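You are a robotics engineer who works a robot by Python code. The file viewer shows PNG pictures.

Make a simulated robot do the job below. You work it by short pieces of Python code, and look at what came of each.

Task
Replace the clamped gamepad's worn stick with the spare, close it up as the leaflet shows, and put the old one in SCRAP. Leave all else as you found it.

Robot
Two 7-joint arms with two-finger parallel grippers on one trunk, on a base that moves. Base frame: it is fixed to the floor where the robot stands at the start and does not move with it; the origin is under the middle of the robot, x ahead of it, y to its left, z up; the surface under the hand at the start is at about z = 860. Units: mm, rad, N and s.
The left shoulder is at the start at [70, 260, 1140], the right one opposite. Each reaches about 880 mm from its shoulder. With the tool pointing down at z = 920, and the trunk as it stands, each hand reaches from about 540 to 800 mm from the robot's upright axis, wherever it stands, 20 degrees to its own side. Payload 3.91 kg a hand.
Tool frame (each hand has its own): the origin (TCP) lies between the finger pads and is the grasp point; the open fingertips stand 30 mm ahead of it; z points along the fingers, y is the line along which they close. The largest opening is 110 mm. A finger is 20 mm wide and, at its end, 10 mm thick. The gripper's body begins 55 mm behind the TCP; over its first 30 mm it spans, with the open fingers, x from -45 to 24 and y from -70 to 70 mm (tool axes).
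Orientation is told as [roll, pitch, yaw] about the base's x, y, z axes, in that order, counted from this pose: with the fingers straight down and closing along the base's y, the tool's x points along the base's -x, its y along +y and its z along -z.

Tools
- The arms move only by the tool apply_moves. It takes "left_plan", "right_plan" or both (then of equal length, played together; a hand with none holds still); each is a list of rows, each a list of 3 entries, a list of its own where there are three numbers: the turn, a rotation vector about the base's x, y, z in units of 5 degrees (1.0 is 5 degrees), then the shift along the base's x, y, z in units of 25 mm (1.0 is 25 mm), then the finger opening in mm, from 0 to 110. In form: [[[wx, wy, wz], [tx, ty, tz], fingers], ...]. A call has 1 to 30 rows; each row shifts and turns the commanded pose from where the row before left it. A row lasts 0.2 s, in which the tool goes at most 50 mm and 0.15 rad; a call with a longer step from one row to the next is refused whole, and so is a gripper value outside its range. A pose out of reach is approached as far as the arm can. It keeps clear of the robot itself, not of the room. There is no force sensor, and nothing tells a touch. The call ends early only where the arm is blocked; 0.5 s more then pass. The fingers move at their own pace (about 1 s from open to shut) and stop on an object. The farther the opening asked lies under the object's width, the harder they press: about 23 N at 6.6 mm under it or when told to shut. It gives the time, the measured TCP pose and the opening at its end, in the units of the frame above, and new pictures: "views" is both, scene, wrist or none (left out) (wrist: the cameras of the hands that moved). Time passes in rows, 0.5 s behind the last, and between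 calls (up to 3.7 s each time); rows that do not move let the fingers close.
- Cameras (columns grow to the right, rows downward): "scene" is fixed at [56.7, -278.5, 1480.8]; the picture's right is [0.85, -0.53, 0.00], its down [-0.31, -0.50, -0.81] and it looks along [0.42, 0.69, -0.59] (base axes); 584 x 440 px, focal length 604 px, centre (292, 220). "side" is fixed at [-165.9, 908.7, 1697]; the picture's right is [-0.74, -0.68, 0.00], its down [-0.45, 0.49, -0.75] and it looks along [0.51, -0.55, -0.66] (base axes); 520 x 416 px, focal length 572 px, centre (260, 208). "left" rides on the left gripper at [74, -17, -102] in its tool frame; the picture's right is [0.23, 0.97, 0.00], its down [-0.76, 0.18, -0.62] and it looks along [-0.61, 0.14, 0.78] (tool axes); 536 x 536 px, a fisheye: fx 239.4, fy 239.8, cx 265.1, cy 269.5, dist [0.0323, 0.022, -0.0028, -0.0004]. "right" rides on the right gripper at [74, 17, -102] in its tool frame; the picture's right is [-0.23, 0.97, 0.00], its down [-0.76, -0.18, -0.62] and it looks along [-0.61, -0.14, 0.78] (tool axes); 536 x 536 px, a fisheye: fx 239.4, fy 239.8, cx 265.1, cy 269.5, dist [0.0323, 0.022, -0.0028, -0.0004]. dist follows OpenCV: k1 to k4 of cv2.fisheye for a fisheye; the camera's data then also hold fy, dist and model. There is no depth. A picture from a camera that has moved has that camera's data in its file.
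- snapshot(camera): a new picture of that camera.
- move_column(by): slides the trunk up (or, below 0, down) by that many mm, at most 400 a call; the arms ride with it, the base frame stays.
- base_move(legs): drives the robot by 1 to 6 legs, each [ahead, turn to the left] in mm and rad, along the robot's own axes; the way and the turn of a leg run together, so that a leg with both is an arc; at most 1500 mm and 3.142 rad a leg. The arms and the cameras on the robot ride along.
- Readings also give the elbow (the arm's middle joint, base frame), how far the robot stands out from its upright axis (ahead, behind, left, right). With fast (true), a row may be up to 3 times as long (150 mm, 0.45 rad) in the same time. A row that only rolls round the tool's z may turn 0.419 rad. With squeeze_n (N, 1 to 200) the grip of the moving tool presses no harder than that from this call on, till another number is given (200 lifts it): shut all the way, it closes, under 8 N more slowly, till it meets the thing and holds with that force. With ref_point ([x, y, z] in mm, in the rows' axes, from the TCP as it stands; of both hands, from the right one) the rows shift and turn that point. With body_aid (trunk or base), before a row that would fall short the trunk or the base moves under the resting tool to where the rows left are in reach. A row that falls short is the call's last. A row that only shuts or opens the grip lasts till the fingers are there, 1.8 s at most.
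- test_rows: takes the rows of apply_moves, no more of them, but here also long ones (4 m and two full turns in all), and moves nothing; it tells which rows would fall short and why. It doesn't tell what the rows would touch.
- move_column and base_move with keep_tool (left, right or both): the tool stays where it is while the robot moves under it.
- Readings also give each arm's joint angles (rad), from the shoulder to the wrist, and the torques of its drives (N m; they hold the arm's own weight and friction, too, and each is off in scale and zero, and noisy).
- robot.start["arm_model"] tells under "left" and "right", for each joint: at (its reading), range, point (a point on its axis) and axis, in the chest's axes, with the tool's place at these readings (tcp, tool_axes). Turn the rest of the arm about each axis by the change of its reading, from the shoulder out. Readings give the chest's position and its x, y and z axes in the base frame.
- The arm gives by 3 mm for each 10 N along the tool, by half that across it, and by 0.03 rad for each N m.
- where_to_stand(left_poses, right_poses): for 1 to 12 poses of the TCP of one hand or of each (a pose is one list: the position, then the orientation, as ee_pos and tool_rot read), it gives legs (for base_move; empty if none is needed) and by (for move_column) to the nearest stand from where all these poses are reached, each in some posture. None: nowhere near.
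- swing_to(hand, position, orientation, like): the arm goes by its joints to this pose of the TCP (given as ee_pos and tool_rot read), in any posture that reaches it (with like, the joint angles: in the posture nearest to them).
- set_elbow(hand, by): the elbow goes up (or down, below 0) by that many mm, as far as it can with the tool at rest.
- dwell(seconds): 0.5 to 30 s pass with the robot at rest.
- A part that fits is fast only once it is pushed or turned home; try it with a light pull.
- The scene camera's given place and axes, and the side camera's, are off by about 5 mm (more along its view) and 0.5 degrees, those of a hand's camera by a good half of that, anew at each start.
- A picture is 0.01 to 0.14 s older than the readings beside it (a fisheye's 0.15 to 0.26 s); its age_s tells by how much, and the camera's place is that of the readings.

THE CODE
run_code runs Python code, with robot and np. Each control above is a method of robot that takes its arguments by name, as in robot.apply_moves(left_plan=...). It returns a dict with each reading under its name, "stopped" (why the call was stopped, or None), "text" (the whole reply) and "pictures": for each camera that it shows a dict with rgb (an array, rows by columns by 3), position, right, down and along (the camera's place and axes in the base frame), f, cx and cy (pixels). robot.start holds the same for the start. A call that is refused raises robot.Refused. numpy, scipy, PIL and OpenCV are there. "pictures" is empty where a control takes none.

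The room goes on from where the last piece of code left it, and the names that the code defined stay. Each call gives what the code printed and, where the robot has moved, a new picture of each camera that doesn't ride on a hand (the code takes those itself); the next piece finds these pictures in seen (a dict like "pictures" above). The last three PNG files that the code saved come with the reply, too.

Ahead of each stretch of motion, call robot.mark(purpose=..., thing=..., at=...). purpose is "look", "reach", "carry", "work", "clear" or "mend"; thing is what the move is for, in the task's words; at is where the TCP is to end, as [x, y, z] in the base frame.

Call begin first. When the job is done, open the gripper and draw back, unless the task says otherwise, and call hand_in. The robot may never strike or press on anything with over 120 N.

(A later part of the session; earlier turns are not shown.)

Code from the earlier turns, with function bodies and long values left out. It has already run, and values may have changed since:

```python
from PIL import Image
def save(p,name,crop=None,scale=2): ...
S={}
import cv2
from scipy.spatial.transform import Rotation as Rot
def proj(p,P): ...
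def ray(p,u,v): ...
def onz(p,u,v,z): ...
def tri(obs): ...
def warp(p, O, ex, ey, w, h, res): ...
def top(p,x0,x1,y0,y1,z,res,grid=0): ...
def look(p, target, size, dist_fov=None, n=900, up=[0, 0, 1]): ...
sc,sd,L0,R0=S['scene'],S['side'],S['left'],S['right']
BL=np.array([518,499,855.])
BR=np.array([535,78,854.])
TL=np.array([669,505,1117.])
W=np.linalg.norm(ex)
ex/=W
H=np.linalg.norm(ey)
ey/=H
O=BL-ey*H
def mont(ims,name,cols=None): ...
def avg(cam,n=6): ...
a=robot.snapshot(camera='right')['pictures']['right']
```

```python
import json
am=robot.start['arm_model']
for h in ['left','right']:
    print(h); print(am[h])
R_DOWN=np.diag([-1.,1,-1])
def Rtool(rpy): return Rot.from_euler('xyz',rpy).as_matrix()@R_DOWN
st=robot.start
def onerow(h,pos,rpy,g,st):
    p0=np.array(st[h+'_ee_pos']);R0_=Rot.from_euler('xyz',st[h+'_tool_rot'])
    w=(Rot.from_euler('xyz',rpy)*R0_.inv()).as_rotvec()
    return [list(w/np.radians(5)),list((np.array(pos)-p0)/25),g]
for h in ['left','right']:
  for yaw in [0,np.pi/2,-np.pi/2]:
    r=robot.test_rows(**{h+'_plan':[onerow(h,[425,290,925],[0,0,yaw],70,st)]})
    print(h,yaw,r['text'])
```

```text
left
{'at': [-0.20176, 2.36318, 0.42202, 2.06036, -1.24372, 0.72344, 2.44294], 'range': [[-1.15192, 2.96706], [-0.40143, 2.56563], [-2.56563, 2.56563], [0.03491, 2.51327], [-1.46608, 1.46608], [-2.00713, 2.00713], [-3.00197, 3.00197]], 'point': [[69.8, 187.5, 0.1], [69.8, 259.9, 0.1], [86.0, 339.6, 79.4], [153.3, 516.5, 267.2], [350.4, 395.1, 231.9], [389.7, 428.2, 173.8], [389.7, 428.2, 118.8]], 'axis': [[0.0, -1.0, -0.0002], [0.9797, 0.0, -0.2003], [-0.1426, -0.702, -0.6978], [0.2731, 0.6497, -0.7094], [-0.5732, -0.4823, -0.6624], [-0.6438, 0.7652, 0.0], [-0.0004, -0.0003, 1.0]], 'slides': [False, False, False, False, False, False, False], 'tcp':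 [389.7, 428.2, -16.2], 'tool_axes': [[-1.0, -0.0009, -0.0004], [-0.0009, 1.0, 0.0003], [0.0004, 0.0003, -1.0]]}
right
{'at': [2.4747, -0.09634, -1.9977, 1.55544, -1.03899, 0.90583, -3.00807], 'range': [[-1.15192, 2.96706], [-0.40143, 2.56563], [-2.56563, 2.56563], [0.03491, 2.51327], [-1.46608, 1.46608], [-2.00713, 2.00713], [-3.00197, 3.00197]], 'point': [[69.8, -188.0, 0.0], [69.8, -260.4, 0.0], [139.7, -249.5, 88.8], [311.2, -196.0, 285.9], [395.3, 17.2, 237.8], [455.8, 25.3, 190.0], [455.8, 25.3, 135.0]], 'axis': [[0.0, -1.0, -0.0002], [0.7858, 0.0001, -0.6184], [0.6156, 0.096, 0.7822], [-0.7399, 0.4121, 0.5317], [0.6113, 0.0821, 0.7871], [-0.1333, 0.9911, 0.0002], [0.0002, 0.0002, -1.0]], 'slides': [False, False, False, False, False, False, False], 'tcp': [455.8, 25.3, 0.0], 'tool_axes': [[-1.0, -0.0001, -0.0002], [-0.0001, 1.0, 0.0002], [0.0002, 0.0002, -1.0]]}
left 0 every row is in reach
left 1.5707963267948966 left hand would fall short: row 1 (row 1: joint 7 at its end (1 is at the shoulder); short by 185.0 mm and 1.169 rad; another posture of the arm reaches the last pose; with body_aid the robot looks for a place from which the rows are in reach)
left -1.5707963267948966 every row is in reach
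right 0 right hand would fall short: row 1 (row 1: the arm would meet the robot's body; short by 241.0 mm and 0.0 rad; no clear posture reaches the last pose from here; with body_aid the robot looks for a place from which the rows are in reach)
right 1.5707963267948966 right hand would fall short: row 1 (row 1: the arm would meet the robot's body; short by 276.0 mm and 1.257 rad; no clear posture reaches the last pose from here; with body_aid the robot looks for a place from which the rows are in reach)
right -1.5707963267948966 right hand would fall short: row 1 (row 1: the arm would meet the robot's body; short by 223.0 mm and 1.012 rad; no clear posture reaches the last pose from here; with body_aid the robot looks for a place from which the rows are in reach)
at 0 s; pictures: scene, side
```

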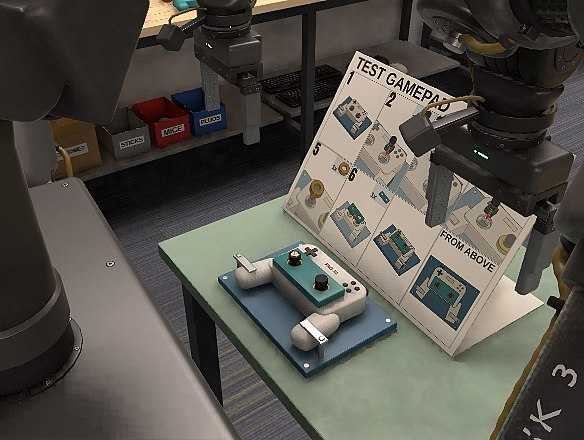

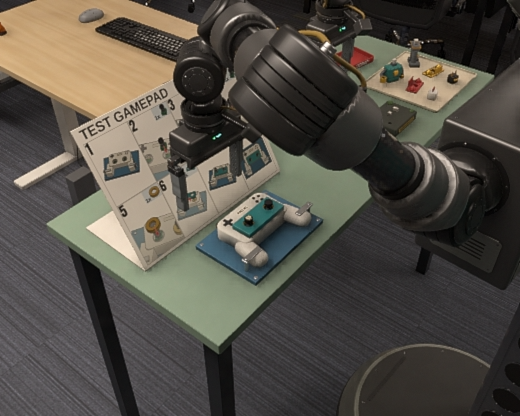

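```python
Lp=[[425,274,930,0,0,-np.pi/2],[425,274,990,0,0,-np.pi/2]]
Rp=[[424,306,925,0,0,0],[424,306,990,0,0,0],[545,-92,910,0,0,-0.5],[730,-490,930,0,0,-0.5],[420,60,890,0,0,0]]
r=robot.where_to_stand(left_poses=Lp,right_poses=Rp);print(r['text'])
r=robot.where_to_stand(right_poses=Rp);print(r['text'])
r=robot.where_to_stand(right_poses=Rp[:2]);print(r['text'])
r=robot.where_to_stand(right_poses=Rp[2:]);print(r['text'])
for pose in [[545,-92,910,0,0,-0.5],[545,-92,910,0,0,-2.07],[420,60,890,0,0,0]]:
    r=robot.test_rows(left_plan=[onerow('left',pose[:3],pose[3:],70,st)]);print('left',pose,r['text'])
for pose in Rp[2:]:
    r=robot.test_rows(right_plan=[onerow('right',pose[:3],pose[3:],70,st)]);print('right',pose,r['text'])
```

```text
legs: [[150.0, 0.0], [0.0, 0.524]]
by: 200.0
legs: [[75.0, 0.0], [0.0, 0.524]]
by: 0.0
legs: [[0.0, -1.571], [-75.0, 0.0], [0.0, 1.833]]
by: 0.0
legs: [[150.0, 0.0]]
by: 0.0
left [545, -92, 910, 0, 0, -0.5] left hand would fall short: row 1 (row 1: joint 2, 5 at its end (1 is at the shoulder); short by 347.0 mm and 0.297 rad; the last pose is in reach with the trunk moved by 150.0 mm; with body_aid the robot looks for a place from which the rows are in reach)
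left [545, -92, 910, 0, 0, -2.07] left hand would fall short: row 1 (row 1: joint 2, 5 at its end (1 is at the shoulder); short by 346.0 mm and 1.222 rad; the last pose is in reach with the trunk moved by 150.0 mm; with body_aid the robot looks for a place from which the rows are in reach)
left [420, 60, 890, 0, 0, 0] left hand would fall short: row 1 (row 1: joint 7 at its end (1 is at the shoulder); short by 285.0 mm and 0.0 rad; the last pose is in reach with the trunk moved by 150.0 mm; with body_aid the robot looks for a place from which the rows are in reach)
right [545, -92, 910, 0, 0, -0.5] every row is in reach
right [730, -490, 930, 0, 0, -0.5] right hand would fall short: row 1 (row 1: joint 3, 7 at its end (1 is at the shoulder); short by 412.0 mm and 0.332 rad; no clear posture reaches the last pose from here; it does with the base 100.0 mm ahead and 0.0 to the left; it does with the tool turned by [0.14, -0.506, 0.0] rad about the base axes; with body_aid the robot looks for a place from which the rows are in reach)
right [420, 60, 890, 0, 0, 0] every row is in reach
at 0 s; pictures: scene, side
```

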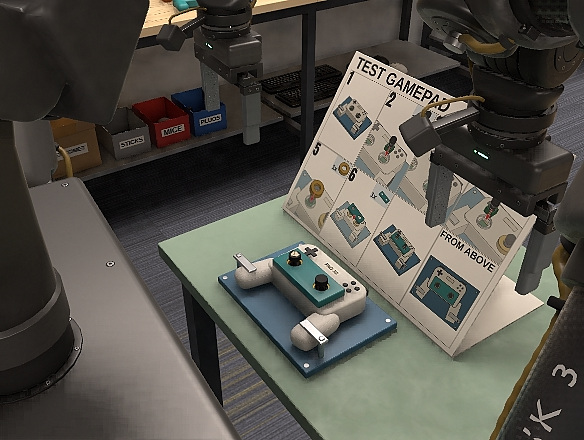

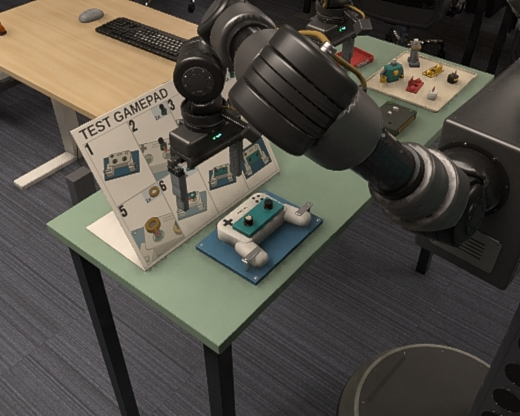

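```python
from scipy.optimize import least_squares
def rotm(a,t):
    K=np.array([[0,-a[2],a[1]],[a[2],0,-a[0]],[-a[1],a[0],0]]);return np.eye(3)+np.sin(t)*K+(1-np.cos(t))*K@K
AM={h:{k:np.array(v,float) for k,v in am[h].items() if k!='slides'} for h in ['left','right']}
def fk(h,q,pts=False):
    m=AM[h];R=np.eye(3);t=np.zeros(3);P=[]
    for i in range(7):
        a=m['axis'][i]/np.linalg.norm(m['axis'][i]);p=m['point'][i]
        P.append(R@p+t)
        Ri=rotm(a,q[i]-m['at'][i]);t=R@(p-Ri@p)+t;R=R@Ri
    out=(R@m['tcp']+t,R@m['tool_axes'].T)
    return out+(np.array(P),) if pts else out
def ik(h,pos,Rm,stand,q0,w=0.02):
    x,y,hd,z=stand;Rc=rotm([0,0,1],hd)
    pc=Rc.T@(np.array(pos,float)-[x,y,z]);Rl=Rc.T@Rm
    rg=AM[h]['range'];mid=rg.mean(1);half=(rg[:,1]-rg[:,0])/2
    def f(q):
        p,R=fk(h,q)
        return np.r_[(p-pc)/10,Rot.from_matrix(R@Rl.T).as_rotvec()*20,w*((q-mid)/half)**3*5,w*(q-q0)]
    s=least_squares(f,np.clip(q0,rg[:,0]+1e-3,rg[:,1]-1e-3),bounds=(rg[:,0],rg[:,1]),max_nfev=60)
    e=np.linalg.norm(f(s.x)[:6])
    return s.x,e,np.minimum(s.x-rg[:,0],rg[:,1]-s.x)
qL=np.array(st['left_joint angles']);qR=np.array(st['right_joint angles'])
print(tri([(sc,78,180),(sd,447,120)]))
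np.set_printoptions(precision=2,suppress=True,linewidth=160)
for stand in [(0,0,0.52,1138),(0,0,0.52,1288),(75,0,0.52,1138),(75,0,0.52,1240),(75,0,0.52,1338),(150,0,0.52,1338),(100,0,0.4,1288)]:
    print(stand)
    for h,q0,poses in [('left',qL,[[425,274,930,0,0,-1.57]]),('right',qR,[[424,306,925,0,0,0],[545,-92,910,0,0,-0.5],[730,-490,920,0,0,-0.5],[420,60,890,0,0,0]])]:
        for p in poses:
            q,e,m=ik(h,p[:3],Rtool(p[3:]),stand,q0)
            print('  ',h,p,q,round(e,2),round(m.min(),2),m.argmin()+1,fk(h,q,True)[2][3].round())
```

```text
(array([ 127.52578811,  162.53248972, 1219.22267754]), [array([ 0.7, -0.6]), array([0.3, 0.3])])
(0, 0, 0.52, 1138)
   left [425, 274, 930, 0, 0, -1.57] [-1.15  2.57  1.17  2.1  -0.8   0.13  1.05] 13.08 0.0 1 [379. 442. 124.]
   right [424, 306, 925, 0, 0, 0] [ 2.   -0.23 -2.11  1.38 -1.01  0.52 -2.55] 0.0 0.18 2 [ 407. -150.  136.]
   right [545, -92, 910, 0, 0, -0.5] [ 2.09  0.88 -2.2   2.19 -1.22  0.15 -2.47] 0.0 0.25 5 [ 303. -537.  114.]
   right [730, -490, 920, 0, 0, -0.5] [ 2.38  1.31 -2.57  1.59 -1.47 -0.22 -3.  ] 15.15 0.0 3 [ 168. -621.   65.]
   right [420, 60, 890, 0, 0, 0] [ 1.97  0.35 -2.07  2.29 -1.07  0.07 -2.33] 0.0 0.22 4 [ 412. -364.  129.]
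(0, 0, 0.52, 1288)
   left [425, 274, 930, 0, 0, -1.57] [-1.15  2.57  0.78  2.14 -0.46 -0.03  0.91] 18.63 0.0 1 [380. 448. 114.]
   right [424, 306, 925, 0, 0, 0] [ 1.64 -0.25 -2.15  1.22 -1.03  0.26 -2.67] 0.0 0.15 2 [ 430. -140.    9.]
   right [545, -92, 910, 0, 0, -0.5] [ 1.61  0.88 -2.09  2.01 -1.12 -0.18 -2.61] 0.0 0.35 5 [ 331. -536.   -6.]
   right [730, -490, 920, 0, 0, -0.5] [ 1.77  1.17 -2.57  1.25 -0.89  0.01 -3.  ] 13.83 0.0 3 [ 236. -602.    7.]
   right [420, 60, 890, 0, 0, 0] [ 1.57  0.32 -2.13  2.08 -1.07 -0.26 -2.51] 0.0 0.4 5 [ 437. -356.  -17.]
(75, 0, 0.52, 1138)
   left [425, 274, 930, 0, 0, -1.57] [-1.15  2.57  1.21  2.23 -0.91  0.14  1.17] 9.65 0.0 1 [379. 442. 126.]
   right [424, 306, 925, 0, 0, 0] [ 2.01 -0.28 -2.    1.53 -1.03  0.45 -2.36] 0.0 0.12 2 [ 397. -130.  141.]
   right [545, -92, 910, 0, 0, -0.5] [ 2.11  0.85 -2.18  2.47 -1.19  0.08 -2.16] 0.0 0.04 4 [ 310. -527.  124.]
   right [730, -490, 920, 0, 0, -0.5] [ 2.35  1.37 -2.57  1.68 -1.47 -0.22 -3.  ] 14.18 0.0 7 [ 153. -628.   46.]
   right [420, 60, 890, 0, 0, 0] [ 1.99  0.17 -2.03  2.46 -1.02 -0.01 -2.  ] 0.0 0.05 4 [ 420. -297.  142.]
(75, 0, 0.52, 1240)
   left [425, 274, 930, 0, 0, -1.57] [-1.15  2.57  0.88  2.24 -0.62 -0.03  1.02] 12.9 0.0 1 [380. 446. 116.]
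   right [424, 306, 925, 0, 0, 0] [ 1.75 -0.3  -2.04  1.44 -1.07  0.24 -2.43] 0.0 0.1 2 [ 420. -122.   51.]
   right [545, -92, 910, 0, 0, -0.5] [ 1.75  0.84 -2.16  2.36 -1.16 -0.22 -2.26] 0.0 0.16 4 [ 340. -525.   33.]
   right [730, -490, 920, 0, 0, -0.5] [ 2.15  1.39 -2.57  1.71 -1.35 -0.29 -3.  ] 12.92 0.0 3 [ 153. -630.   24.]
   right [420, 60, 890, 0, 0, 0] [ 1.69  0.14 -2.13  2.33 -1.08 -0.27 -2.11] 0.0 0.19 4 [ 447. -287.   29.]
(75, 0, 0.52, 1338)
   left [425, 274, 930, 0, 0, -1.57] [-1.15  2.57  0.63  2.24 -0.39 -0.11  0.88] 18.07 0.0 1 [379. 451. 110.]
   right [424, 306, 925, 0, 0, 0] [ 1.5  -0.32 -2.08  1.25 -1.09  0.08 -2.58] 0.0 0.08 2 [ 418. -115.  -41.]
   right [545, -92, 910, 0, 0, -0.5] [ 1.41  0.84 -2.05  2.15 -1.1  -0.41 -2.45] 0.0 0.36 4 [ 337. -524.  -59.]
   right [730, -490, 920, 0, 0, -0.5] [ 1.7   1.24 -2.57  1.44 -0.89 -0.13 -3.  ] 12.27 0.0 3 [ 212. -613.   -8.]
   right [420, 60, 890, 0, 0, 0] [ 1.41  0.18 -2.16  2.11 -1.09 -0.45 -2.32] 0.0 0.37 5 [ 439. -301.  -79.]
(150, 0, 0.52, 1338)
   left [425, 274, 930, 0, 0, -1.57] [-1.15  2.57  0.56  2.34 -0.4  -0.18  0.9 ] 15.41 0.0 1 [379. 452. 109.]
   right [424, 306, 925, 0, 0, 0] [ 1.44 -0.4  -1.99  1.33 -1.18 -0.03 -2.44] 0.0 0.0 2 [403. -87. -57.]
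   right [545, -92, 910, 0, 0, -0.5] [ 1.39  0.71 -2.16  2.35 -1.13 -0.59 -2.14] 0.0 0.16 4 [ 366. -487.  -73.]
   right [730, -490, 920, 0, 0, -0.5] [ 1.79  1.38 -2.57  1.73 -1.06 -0.33 -3.  ] 11.36 0.0 3 [ 161. -629.   -7.]
   right [420, 60, 890, 0, 0, 0] [ 1.37 -0.04 -2.21  2.2  -1.15 -0.53 -2.  ] 0.0 0.31 5 [ 436. -220.  -94.]
(100, 0, 0.4, 1288)
   left [425, 274, 930, 0, 0, -1.57] [-1.15  2.57  0.68  2.29 -0.54 -0.12  1.07] 11.01 0.0 1 [379. 450. 112.]
   right [424, 306, 925, 0, 0, 0] [ 1.36 -0.4  -1.66  1.15 -1.47 -0.17 -2.77] 0.53 0.0 2 [398. -84. -72.]
   right [545, -92, 910, 0, 0, -0.5] [ 1.6   0.65 -2.13  2.24 -1.12 -0.31 -2.3 ] 0.0 0.27 4 [ 388. -468.   -8.]
   right [730, -490, 920, 0, 0, -0.5] [ 1.91  1.18 -2.57  1.63 -1.06 -0.18 -3.  ] 11.4 0.0 3 [ 229. -604.   28.]
   right [420, 60, 890, 0, 0, 0] [ 1.55 -0.   -2.13  2.17 -1.1  -0.33 -2.21] 0.0 0.34 4 [ 448. -234.  -25.]
at 0 s; pictures: none, as the robot has not moved
```

```python
poses=[[424,306,925,0,0,0],[424,306,1010,0,0,0],[425,274,930,0,0,-1.53],[545,-92,910,0,0,-0.5],[730,-490,915,0,0,-1.3],[400,60,890,0,0,-1.53],[470,110,885,0,0,0]]
import itertools,time
t0=time.time()
for s_,hd,z in itertools.product([50,100,150],[0.55,0.7,0.85],[1138,1240]):
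    x=s_/hd*np.sin(hd);y=s_/hd*(1-np.cos(hd))
    out=[]
    for p in poses:
        q,e,m=ik('right',p[:3],Rtool(p[3:]),(x,y,hd,z),np.array([2,0.3,-2.1,1.8,-1,0.2,-2]))
        out.append(f"{m.min():.2f}/{m.argmin()+1}"+('!%.1f'%e if e>0.1 else ''))
    print(s_,hd,z,out)
print(time.time()-t0)
```

```text
50 0.55 1138 ['0.22/2', '0.23/2', '0.31/2', '0.10/4', '0.00/5!5.3', '0.00/4', '0.31/4']
50 0.55 1240 ['0.20/2', '0.22/2', '0.29/2', '0.21/4', '0.00/3!3.4', '0.13/4', '0.40/5']
50 0.7 1138 ['0.41/2', '0.42/2', '0.41/5', '0.00/3!0.4', '0.42/2', '0.00/3!2.7', '0.15/4']
50 0.7 1240 ['0.39/2', '0.41/2', '0.39/5', '0.10/4', '0.38/7', '0.00/4', '0.28/4']
50 0.85 1138 ['0.41/5', '0.41/5', '0.40/5', '0.00/5!3.1', '0.49/2', '0.00/3!5.7', '0.00/4']
50 0.85 1240 ['0.41/5', '0.41/5', '0.39/5', '0.01/4', '0.63/7', '0.00/4!2.4', '0.14/4']
100 0.55 1138 ['0.20/2', '0.22/2', '0.27/2', '0.00/3!1.5', '0.00/5!7.8', '0.00/4!2.1', '0.16/4']
100 0.55 1240 ['0.17/2', '0.19/2', '0.24/2', '0.04/4', '0.37/7', '0.02/4', '0.29/4']
100 0.7 1138 ['0.38/2', '0.41/2', '0.42/5', '0.00/4!3.8', '0.35/7', '0.00/3!5.3', '0.00/4']
100 0.7 1240 ['0.35/2', '0.37/2', '0.39/5', '0.00/3!1.1', '0.31/7', '0.00/3!2.1', '0.14/4']
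100 0.85 1138 ['0.42/5', '0.42/5', '0.30/4', '0.00/3!6.3', '0.46/2', '0.00/3!8.4', '0.00/4!2.8']
100 0.85 1240 ['0.41/5', '0.42/5', '0.38/4', '0.00/4!1.8', '0.51/7', '0.00/3!4.8', '0.00/4']
150 0.55 1138 ['0.16/2', '0.20/2', '0.22/2', '0.00/4!5.0', '0.24/7', '0.00/4!4.2', '0.03/4']
150 0.55 1240 ['0.12/2', '0.15/2', '0.18/2', '0.00/4!2.3', '0.31/7', '0.00/2!1.1', '0.17/4']
150 0.7 1138 ['0.32/2', '0.37/2', '0.37/4', '0.00/4!7.3', '0.36/7', '0.00/3!7.4', '0.00/4!2.3']
150 0.7 1240 ['0.29/2', '0.32/2', '0.33/2', '0.00/4!4.2', '0.45/7', '0.00/3!4.0', '0.02/4']
150 0.85 1138 ['0.32/4', '0.33/4', '0.19/4', '0.00/3!9.6', '0.45/2', '0.00/3!10.7', '0.00/3!5.7']
150 0.85 1240 ['0.40/4', '0.32/4', '0.27/4', '0.00/4!4.4', '0.41/7', '0.00/3!6.7', '0.00/4!2.2']
19.10214591026306
at 0 s; pictures: none, as the robot has not moved
```

```python
R1=avg('right',6); L1=avg('left',6); sc1=avg('scene',6); sd1=avg('side',6)
mont([top(R1,560,900,-650,-50,866,1.8,50),top(sd1,560,900,-650,-50,866,1.8,50)],'a.png',1)
poses=[[424,306,925,0,0,0],[424,306,1010,0,0,0],[425,274,930,0,0,-1.53],[545,-92,910,0,0,-0.5],[745,-490,915,0,0,-1.3],[430,60,890,0,0,-1.53],[480,110,885,0,0,0]]
for s_,hd,z in itertools.product([0,30],[0.6,0.68,0.76],[1138,1200,1260]):
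    x=s_/hd*np.sin(hd);y=s_/hd*(1-np.cos(hd))
    out=[]
    for p in poses:
        q,e,m=ik('right',p[:3],Rtool(p[3:]),(x,y,hd,z),np.array([2,0.3,-2.1,1.8,-1,0.2,-2]))
        out.append(f"{m.min():.2f}/{m.argmin()+1}"+('!%.1f'%e if e>0.1 else ''))
    print(s_,hd,z,out)
mont([look(L1,[720,-150,900],400,n=700),look(R1,[720,-180,900],400,n=700)],'b.png',2)
```

```text
0 0.6 1138 ['0.29/2', '0.28/2', '0.38/2', '0.19/5', '0.00/3!5.9', '0.17/4', '0.39/5']
0 0.6 1200 ['0.28/2', '0.29/2', '0.38/2', '0.24/5', '0.00/3!4.7', '0.23/4', '0.40/5']
0 0.6 1260 ['0.27/2', '0.28/2', '0.37/5', '0.29/5', '0.00/3!2.4', '0.33/4', '0.37/7']
0 0.68 1138 ['0.39/2', '0.39/2', '0.39/5', '0.12/5', '0.00/7!7.6', '0.09/4', '0.36/4']
0 0.68 1200 ['0.39/2', '0.39/2', '0.39/5', '0.18/5', '0.36/1', '0.15/4', '0.38/5']
0 0.68 1260 ['0.38/2', '0.39/2', '0.38/5', '0.25/5', '0.00/4!2.4', '0.25/4', '0.40/5']
0 0.76 1138 ['0.43/5', '0.43/5', '0.39/5', '0.02/5', '0.52/2', '0.01/4', '0.28/4']
0 0.76 1200 ['0.43/5', '0.43/5', '0.39/5', '0.10/5', '0.45/7', '0.08/4', '0.34/4']
0 0.76 1260 ['0.43/5', '0.43/5', '0.38/5', '0.21/5', '0.33/1', '0.18/4', '0.37/5']
30 0.6 1138 ['0.29/2', '0.29/2', '0.37/2', '0.13/4', '0.00/5!6.1', '0.07/4', '0.34/4']
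30 0.6 1200 ['0.28/2', '0.29/2', '0.36/2', '0.19/4', '0.38/1', '0.14/4', '0.39/5']
30 0.6 1260 ['0.27/2', '0.28/2', '0.36/2', '0.28/4', '0.00/3!3.1', '0.24/4', '0.40/5']
30 0.68 1138 ['0.39/2', '0.40/2', '0.40/5', '0.06/4', '0.43/7', '0.00/4', '0.26/4']
30 0.68 1200 ['0.38/2', '0.39/2', '0.39/5', '0.12/4', '0.50/1', '0.06/4', '0.32/4']
30 0.68 1260 ['0.37/2', '0.38/2', '0.38/5', '0.22/4', '0.31/1', '0.17/4', '0.38/5']
30 0.76 1138 ['0.43/5', '0.43/5', '0.40/5', '0.00/4', '0.48/2', '0.00/4!1.4', '0.18/4']
30 0.76 1200 ['0.42/5', '0.43/5', '0.39/5', '0.06/4', '0.59/2', '0.00/4', '0.24/4']
30 0.76 1260 ['0.42/5', '0.43/5', '0.39/5', '0.17/4', '0.48/7', '0.10/4', '0.34/4']
at 0 s; pictures: a.png, b.png
```

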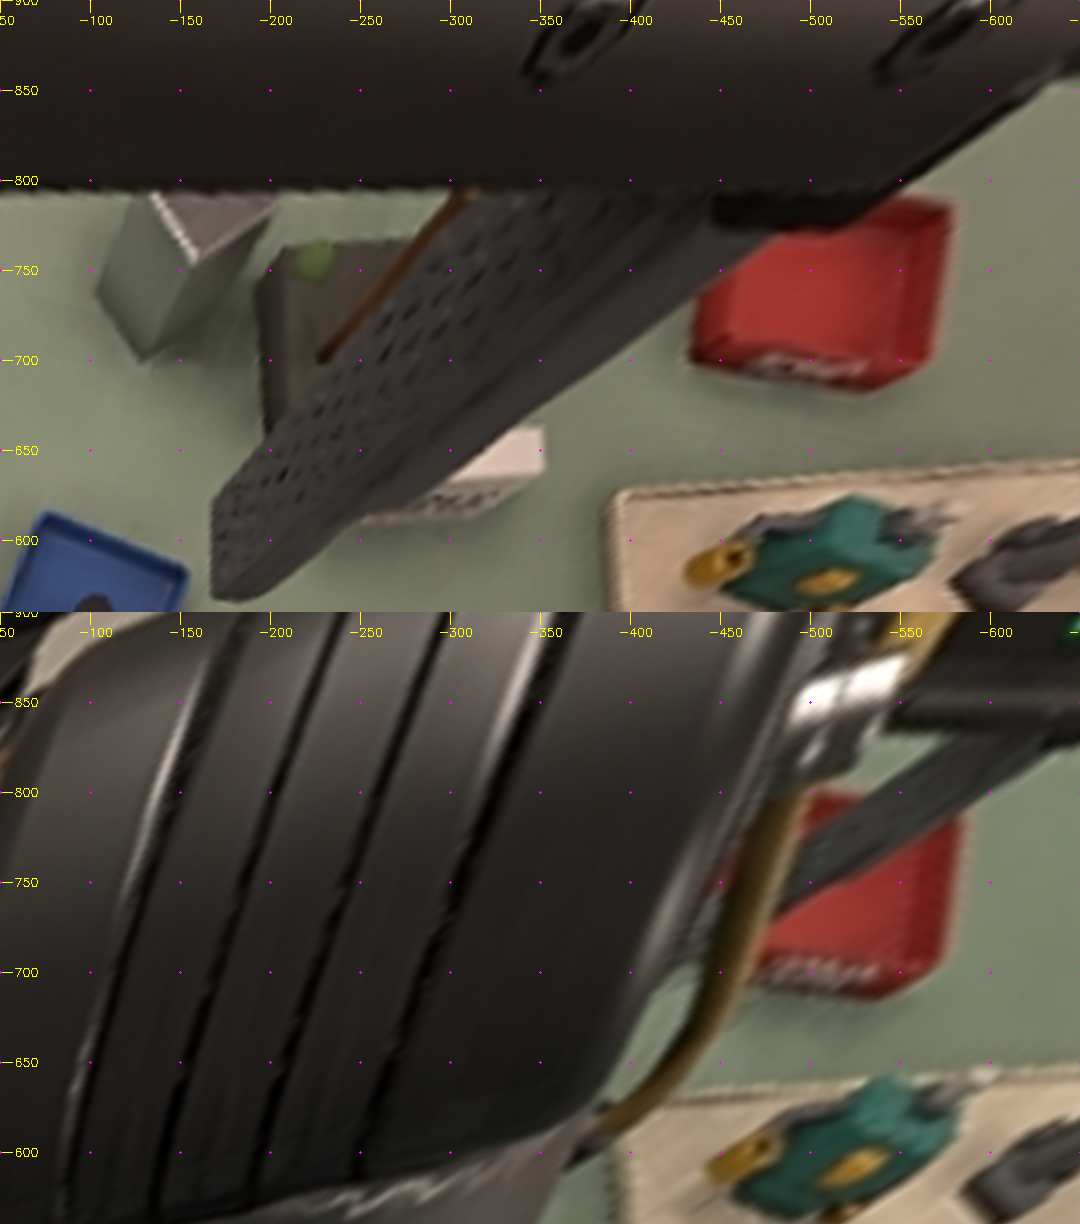

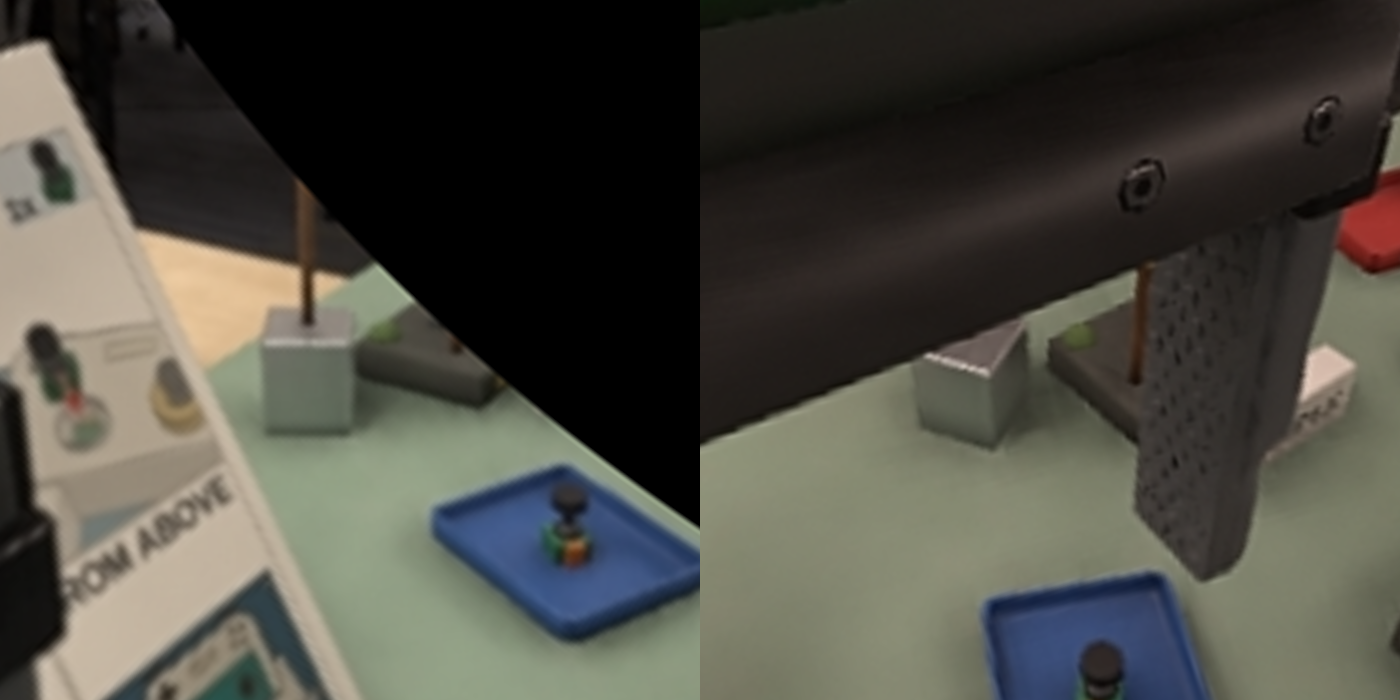

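```python
robot.mark(purpose='reach',thing="gamepad's cover",at=[425,274,930])
r=robot.base_move(legs=[[0,0.66]])
print(r['text']); cur=r
print({k:v for k,v in r['pictures']['scene'].items() if k!='rgb'})
R2=avg('right',4);L2=avg('left',2)
print({k:v for k,v in R2.items() if k!='rgb'})
save(R2,'r.png')
for p in poses:
    t=robot.test_rows(right_plan=[onerow('right',p[:3],p[3:],70,cur)]);print(p,t['text'])
```

```text
time: 2.5
left_ee_pos: [43.3, 578.7, 1123.2]
left_tool_rot: [0.0, 0.0, 0.662]
left_finger_gap: 109.8
left_joint angles: [-0.202, 2.363, 0.422, 2.061, -1.243, 0.723, 2.445]
left_joint torques: [9.52, 10.7, 6.01, -4.87, -0.1, 0.16, -0.04]
left_elbow: [-197.5, 500.9, 1409.1]
right_ee_pos: [342.6, 301.7, 1139.1]
right_tool_rot: [0.001, 0.0, 0.662]
right_finger_gap: 110.1
right_joint angles: [2.475, -0.098, -1.998, 1.555, -1.038, 0.908, -3.007]
right_joint torques: [17.83, 9.23, 5.23, -6.77, -0.2, 0.05, -0.15]
right_elbow: [364.5, 40.7, 1425.9]
trunk travel left (down, up): [-650.0, 290.0]
robot x, y, heading: [2.3, -2.2, 0.663]
stands out: [503.0, 284.0, 601.0, 323.0]
chest position: [-0.3, 0.1, 1140.4]
chest axes: [[0.7881, 0.6155, 0.0001], [-0.6155, 0.7881, -0.0006], [-0.0005, 0.0004, 1.0]]
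{'position': array([  56.7, -278.5, 1480.8]), 'right': array([ 0.85, -0.53,  0.  ]), 'down': array([-0.31, -0.5 , -0.81]), 'along': array([ 0.42,  0.69, -0.59]), 'f': 604.4, 'cx': 292.0, 'cy': 220.0, 'age_s': 0.067}
{'position': array([ 273.3,  270.1, 1242.7]), 'right': array([-0.42,  0.91, -0.  ]), 'down': array([0.71, 0.33, 0.62]), 'along': array([ 0.57,  0.26, -0.78]), 'f': 239.4, 'cx': 265.1, 'cy': 269.5, 'fy': 239.8, 'dist': array([ 0.03,  0.02, -0.  , -0.  ]), 'model': 'fisheye', 'age_s': 0.198}
[424, 306, 925, 0, 0, 0] every row is in reach
[424, 306, 1010, 0, 0, 0] every row is in reach
[425, 274, 930, 0, 0, -1.53] every row is in reach
[545, -92, 910, 0, 0, -0.5] every row is in reach
[745, -490, 915, 0, 0, -1.3] right hand would fall short: row 1 (row 1: joint 3, 5 at its end (1 is at the shoulder); short by 394.0 mm and 0.838 rad; another posture of the arm reaches the last pose; with body_aid the robot looks for a place from which the rows are in reach)
[430, 60, 890, 0, 0, -1.53] every row is in reach
[480, 110, 885, 0, 0, 0] every row is in reach
at 3 s; pictures: scene, side, r.png
```

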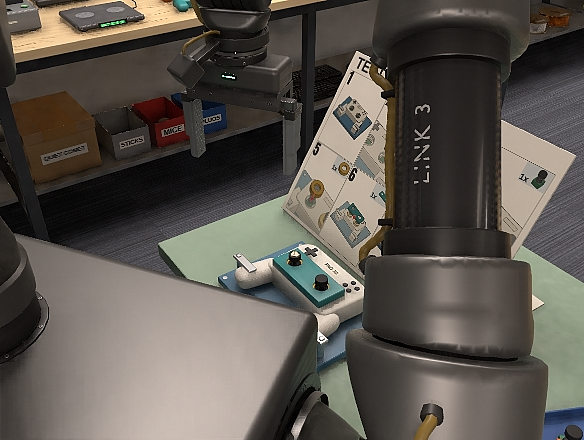

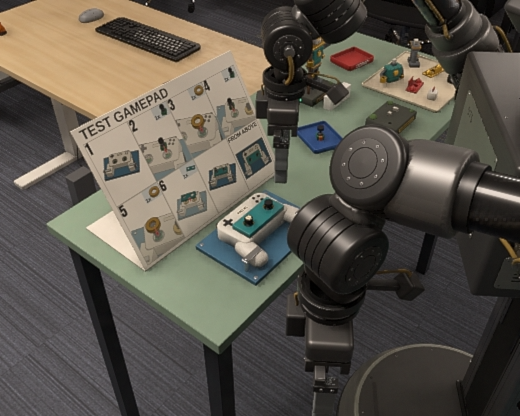

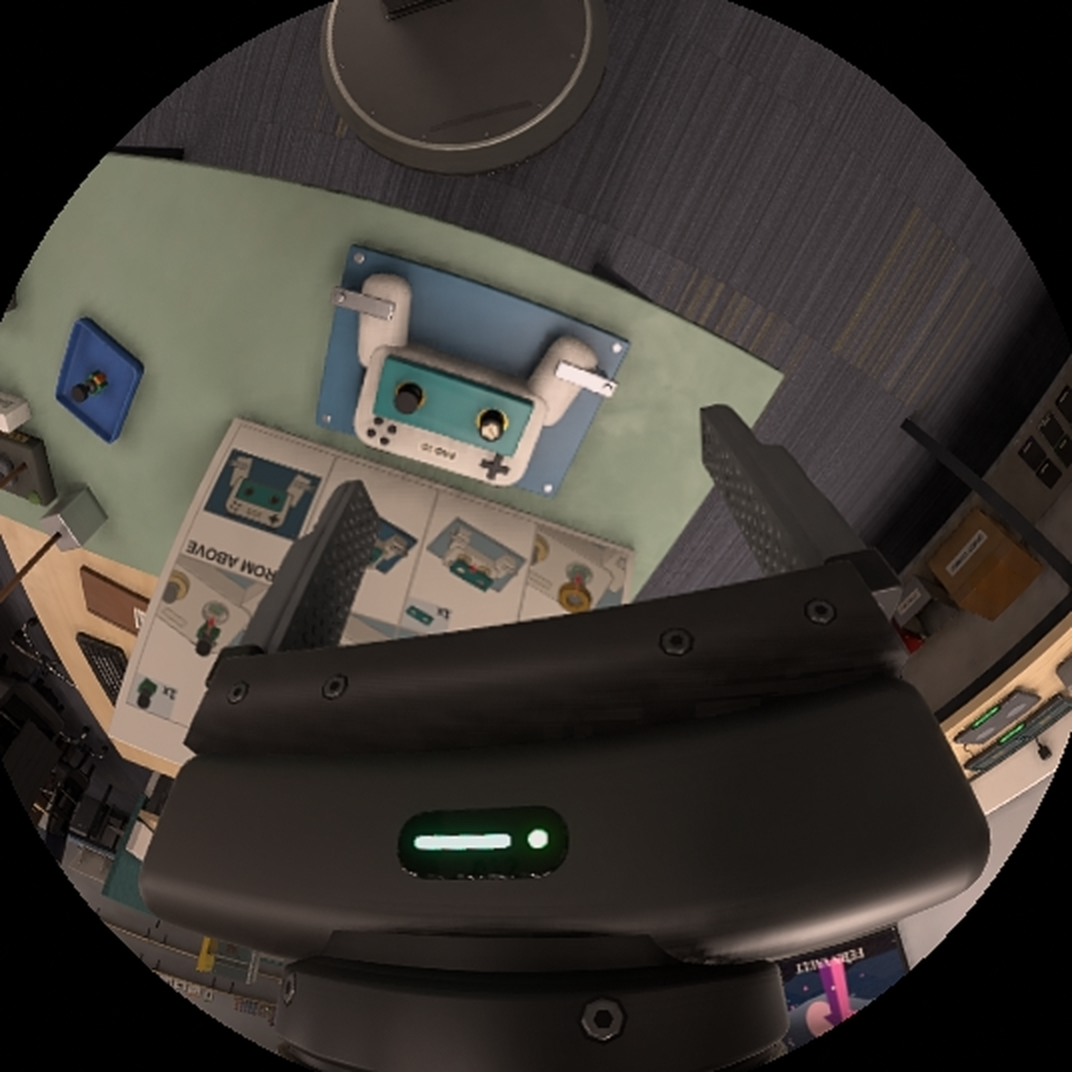

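```python
np.set_printoptions(precision=3,suppress=True,linewidth=160)
CMD={'p':np.array([342.9,301.2,1139.6]),'R':Rot.from_euler('xyz',[0,0,0.662]),'g':110.}
LOG=[]
def path_rows(wps,vmax=35,wmax=0.14,rad=25,acc=3,start=None,nmin=1):
    # wps: list of (pos, rpy or None, grip or None); rounded corners, eased ends
    s0=start or CMD
    P=[np.array(s0['p'],float)];Rs=[s0['R']];G=[s0['g']]
    for p,rpy,g in wps:
        P.append(np.array(p,float));Rs.append(Rs[-1] if rpy is None else Rot.from_euler('xyz',rpy));G.append(G[-1] if g is None else g)
    V=[np.zeros(3)]
    for i in range(1,len(Rs)): V.append(V[-1]+(Rs[i]*Rs[i-1].inv()).as_rotvec())
    K=np.c_[np.array(P),np.array(V),np.array(G)]
    pts=[K[0]]
    for i in range(1,len(K)-1):
        l0=np.linalg.norm(K[i,:3]-K[i-1,:3]);l1=np.linalg.norm(K[i+1,:3]-K[i,:3])
        ri=rad[i-1] if hasattr(rad,'__len__') else rad
        a=K[i]+(K[i-1]-K[i])*min(0.5,ri/max(l0,1e-6));b=K[i]+(K[i+1]-K[i])*min(0.5,ri/max(l1,1e-6))
        for t in np.linspace(0,1,12): pts.append((1-t)**2*a+2*t*(1-t)*K[i]+t*t*b)
    pts.append(K[-1]);pts=np.array(pts)
    d=np.diff(pts,axis=0)
    c=np.maximum(np.maximum(np.linalg.norm(d[:,:3],axis=1)/vmax,np.linalg.norm(d[:,3:6],axis=1)/wmax),1e-9)
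    s=np.r_[0,np.cumsum(c)];T=s[-1]
    n=nmin
    while True:
        k=np.arange(n);w=np.minimum(1,np.minimum(k+1,n-k)/(acc+0.0))
        if w.sum()>=T: break
        n+=1
    ss=np.r_[0,np.cumsum(w)]/w.sum()*T
    Q=np.stack([np.interp(ss,s,pts[:,j]) for j in range(7)],1)
    rows=[[list(np.round((Q[i+1,3:6]-Q[i,3:6])/np.radians(5),5)),list(np.round((Q[i+1,:3]-Q[i,:3])/25,5)),float(np.round(Q[i+1,6],2))] for i in range(n)]
    return [[[float(x) for x in r[0]],[float(x) for x in r[1]],r[2]] for r in rows]
def play(rows,**kw):
    global cur
    for i in range(0,len(rows),30):
        ch=rows[i:i+30]
        cur=robot.apply_moves(right_plan=ch,**kw)
        for w,t,g in ch:
            CMD['p']=CMD['p']+np.array(t)*25;CMD['R']=Rot.from_rotvec(np.array(w)*np.radians(5))*CMD['R'];CMD['g']=g
        if cur['stopped']: print('STOPPED',cur['stopped']);print(cur['text']);break
    LOG.append((dict(CMD),{k:v for k,v in cur.items() if k!='pictures'}))
    rep();return cur
def rep():
    print('t',cur['time'],'cmd',CMD['p'].round(1),CMD['R'].as_euler('xyz'),CMD['g'],'| meas',cur['right_ee_pos'],cur['right_tool_rot'],cur['right_finger_gap'],'d',(np.array(cur['right_ee_pos'])-CMD['p']).round(1))
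    print('   q',cur['right_joint angles'],'tau',cur['right_joint torques'],'chest',cur['chest position'])
def go(wps,test=True,kw={},**k):
    rows=path_rows(wps,**k)
    if test:
        t=robot.test_rows(right_plan=rows[:30])
        if 'every row' not in t['text']: print('NOT OK',t['text']);return None
    print(len(rows),'rows')
    return play(rows,**kw)
def grip(g,**kw):
    return play([[[0,0,0],[0,0,0],g]],**kw)
PICS={}
def shot(name,n=4):
    p=avg('right',n);p['cmd']=dict(CMD);p['meas']=(np.array(cur['right_ee_pos']),np.array(cur['right_tool_rot']),cur['right_finger_gap']);p['q']=np.array(cur['right_joint angles'])
    PICS[name]=p;return p
sc2=avg('scene',4);sd2=avg('side',4)
YAWC=-np.pi/2+0.063
go([([425,274,985],[0,0,YAWC],70)])
R3=shot('R3');save(R3,'r.png')
```

```text
18 rows
t 6.9 cmd [425. 274. 985.] [ 0.     0.    -1.508] 70.0 | meas [425.8, 274.7, 982.8] [0.0, -0.003, -1.509] 69.7 d [ 0.8  0.7 -2.2]
   q [2.037, 0.089, -1.906, 1.679, -1.234, 0.433, -0.958] tau [22.52, 5.4, 7.93, -4.46, -0.16, 0.04, -0.21] chest [0.2, -0.0, 1140.9]
at 7 s; pictures: scene, side, r.png
```

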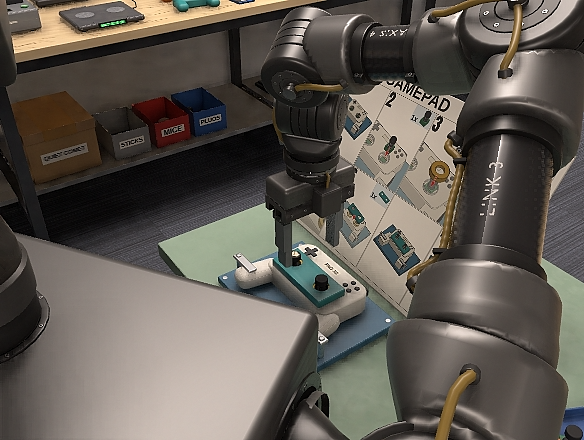

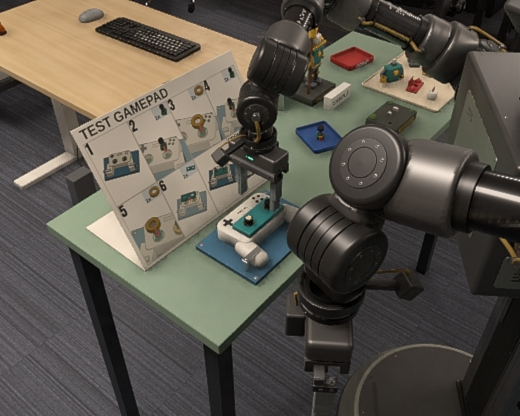

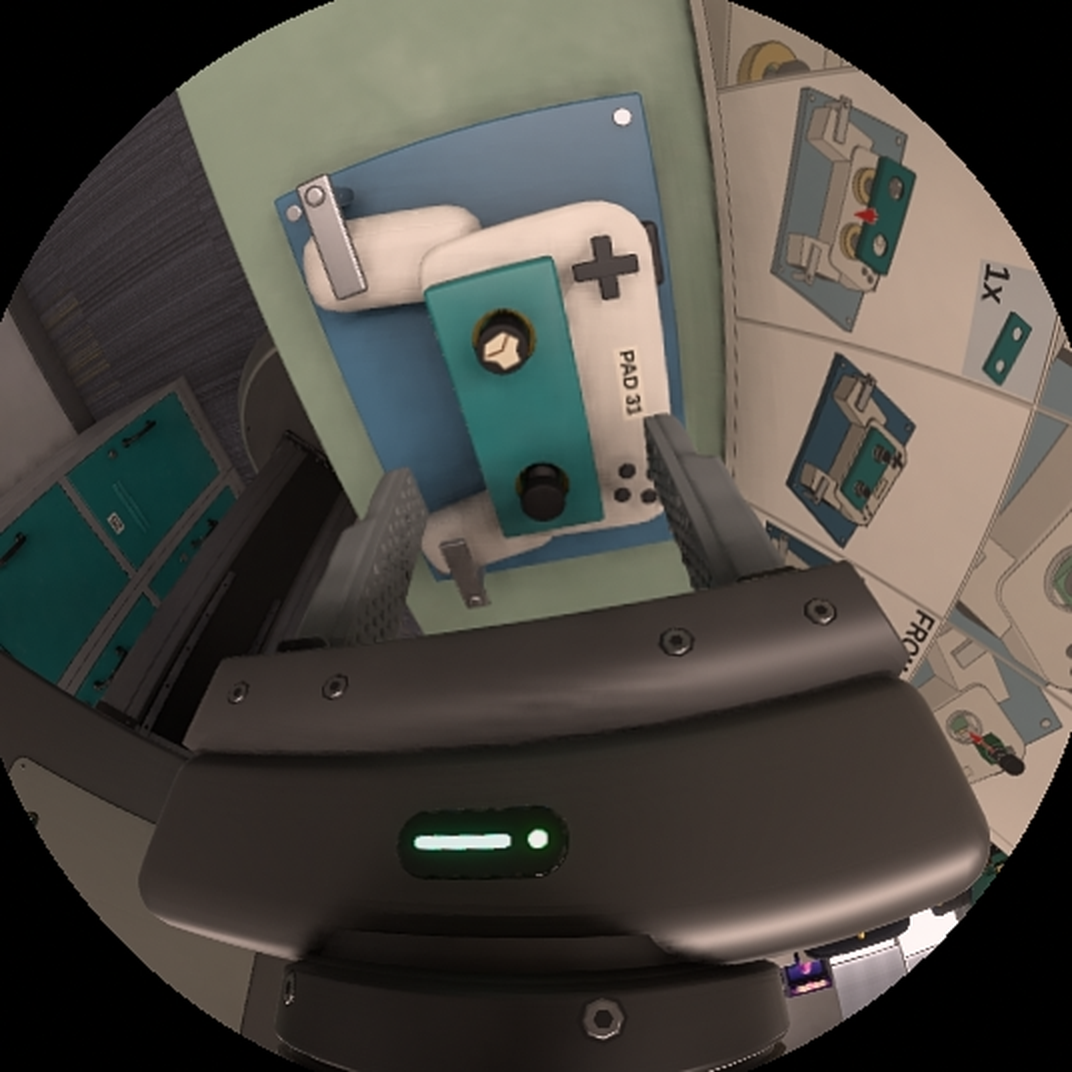

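```python
views={'R1':R1,'R2':R2,'R3':R3,'L1':L1,'sc':sc1,'sd':sd1}
X0,X1,Y0,Y1,RES=385,495,195,355,4.4
mont([top(views[k],X0,X1,Y0,Y1,900,RES) for k in views],'a.png',2)
Image.fromarray(top(R3,380,500,190,360,908,8,10)).save('b.png')
```

```text
at 7 s; pictures: a.png, b.png
```

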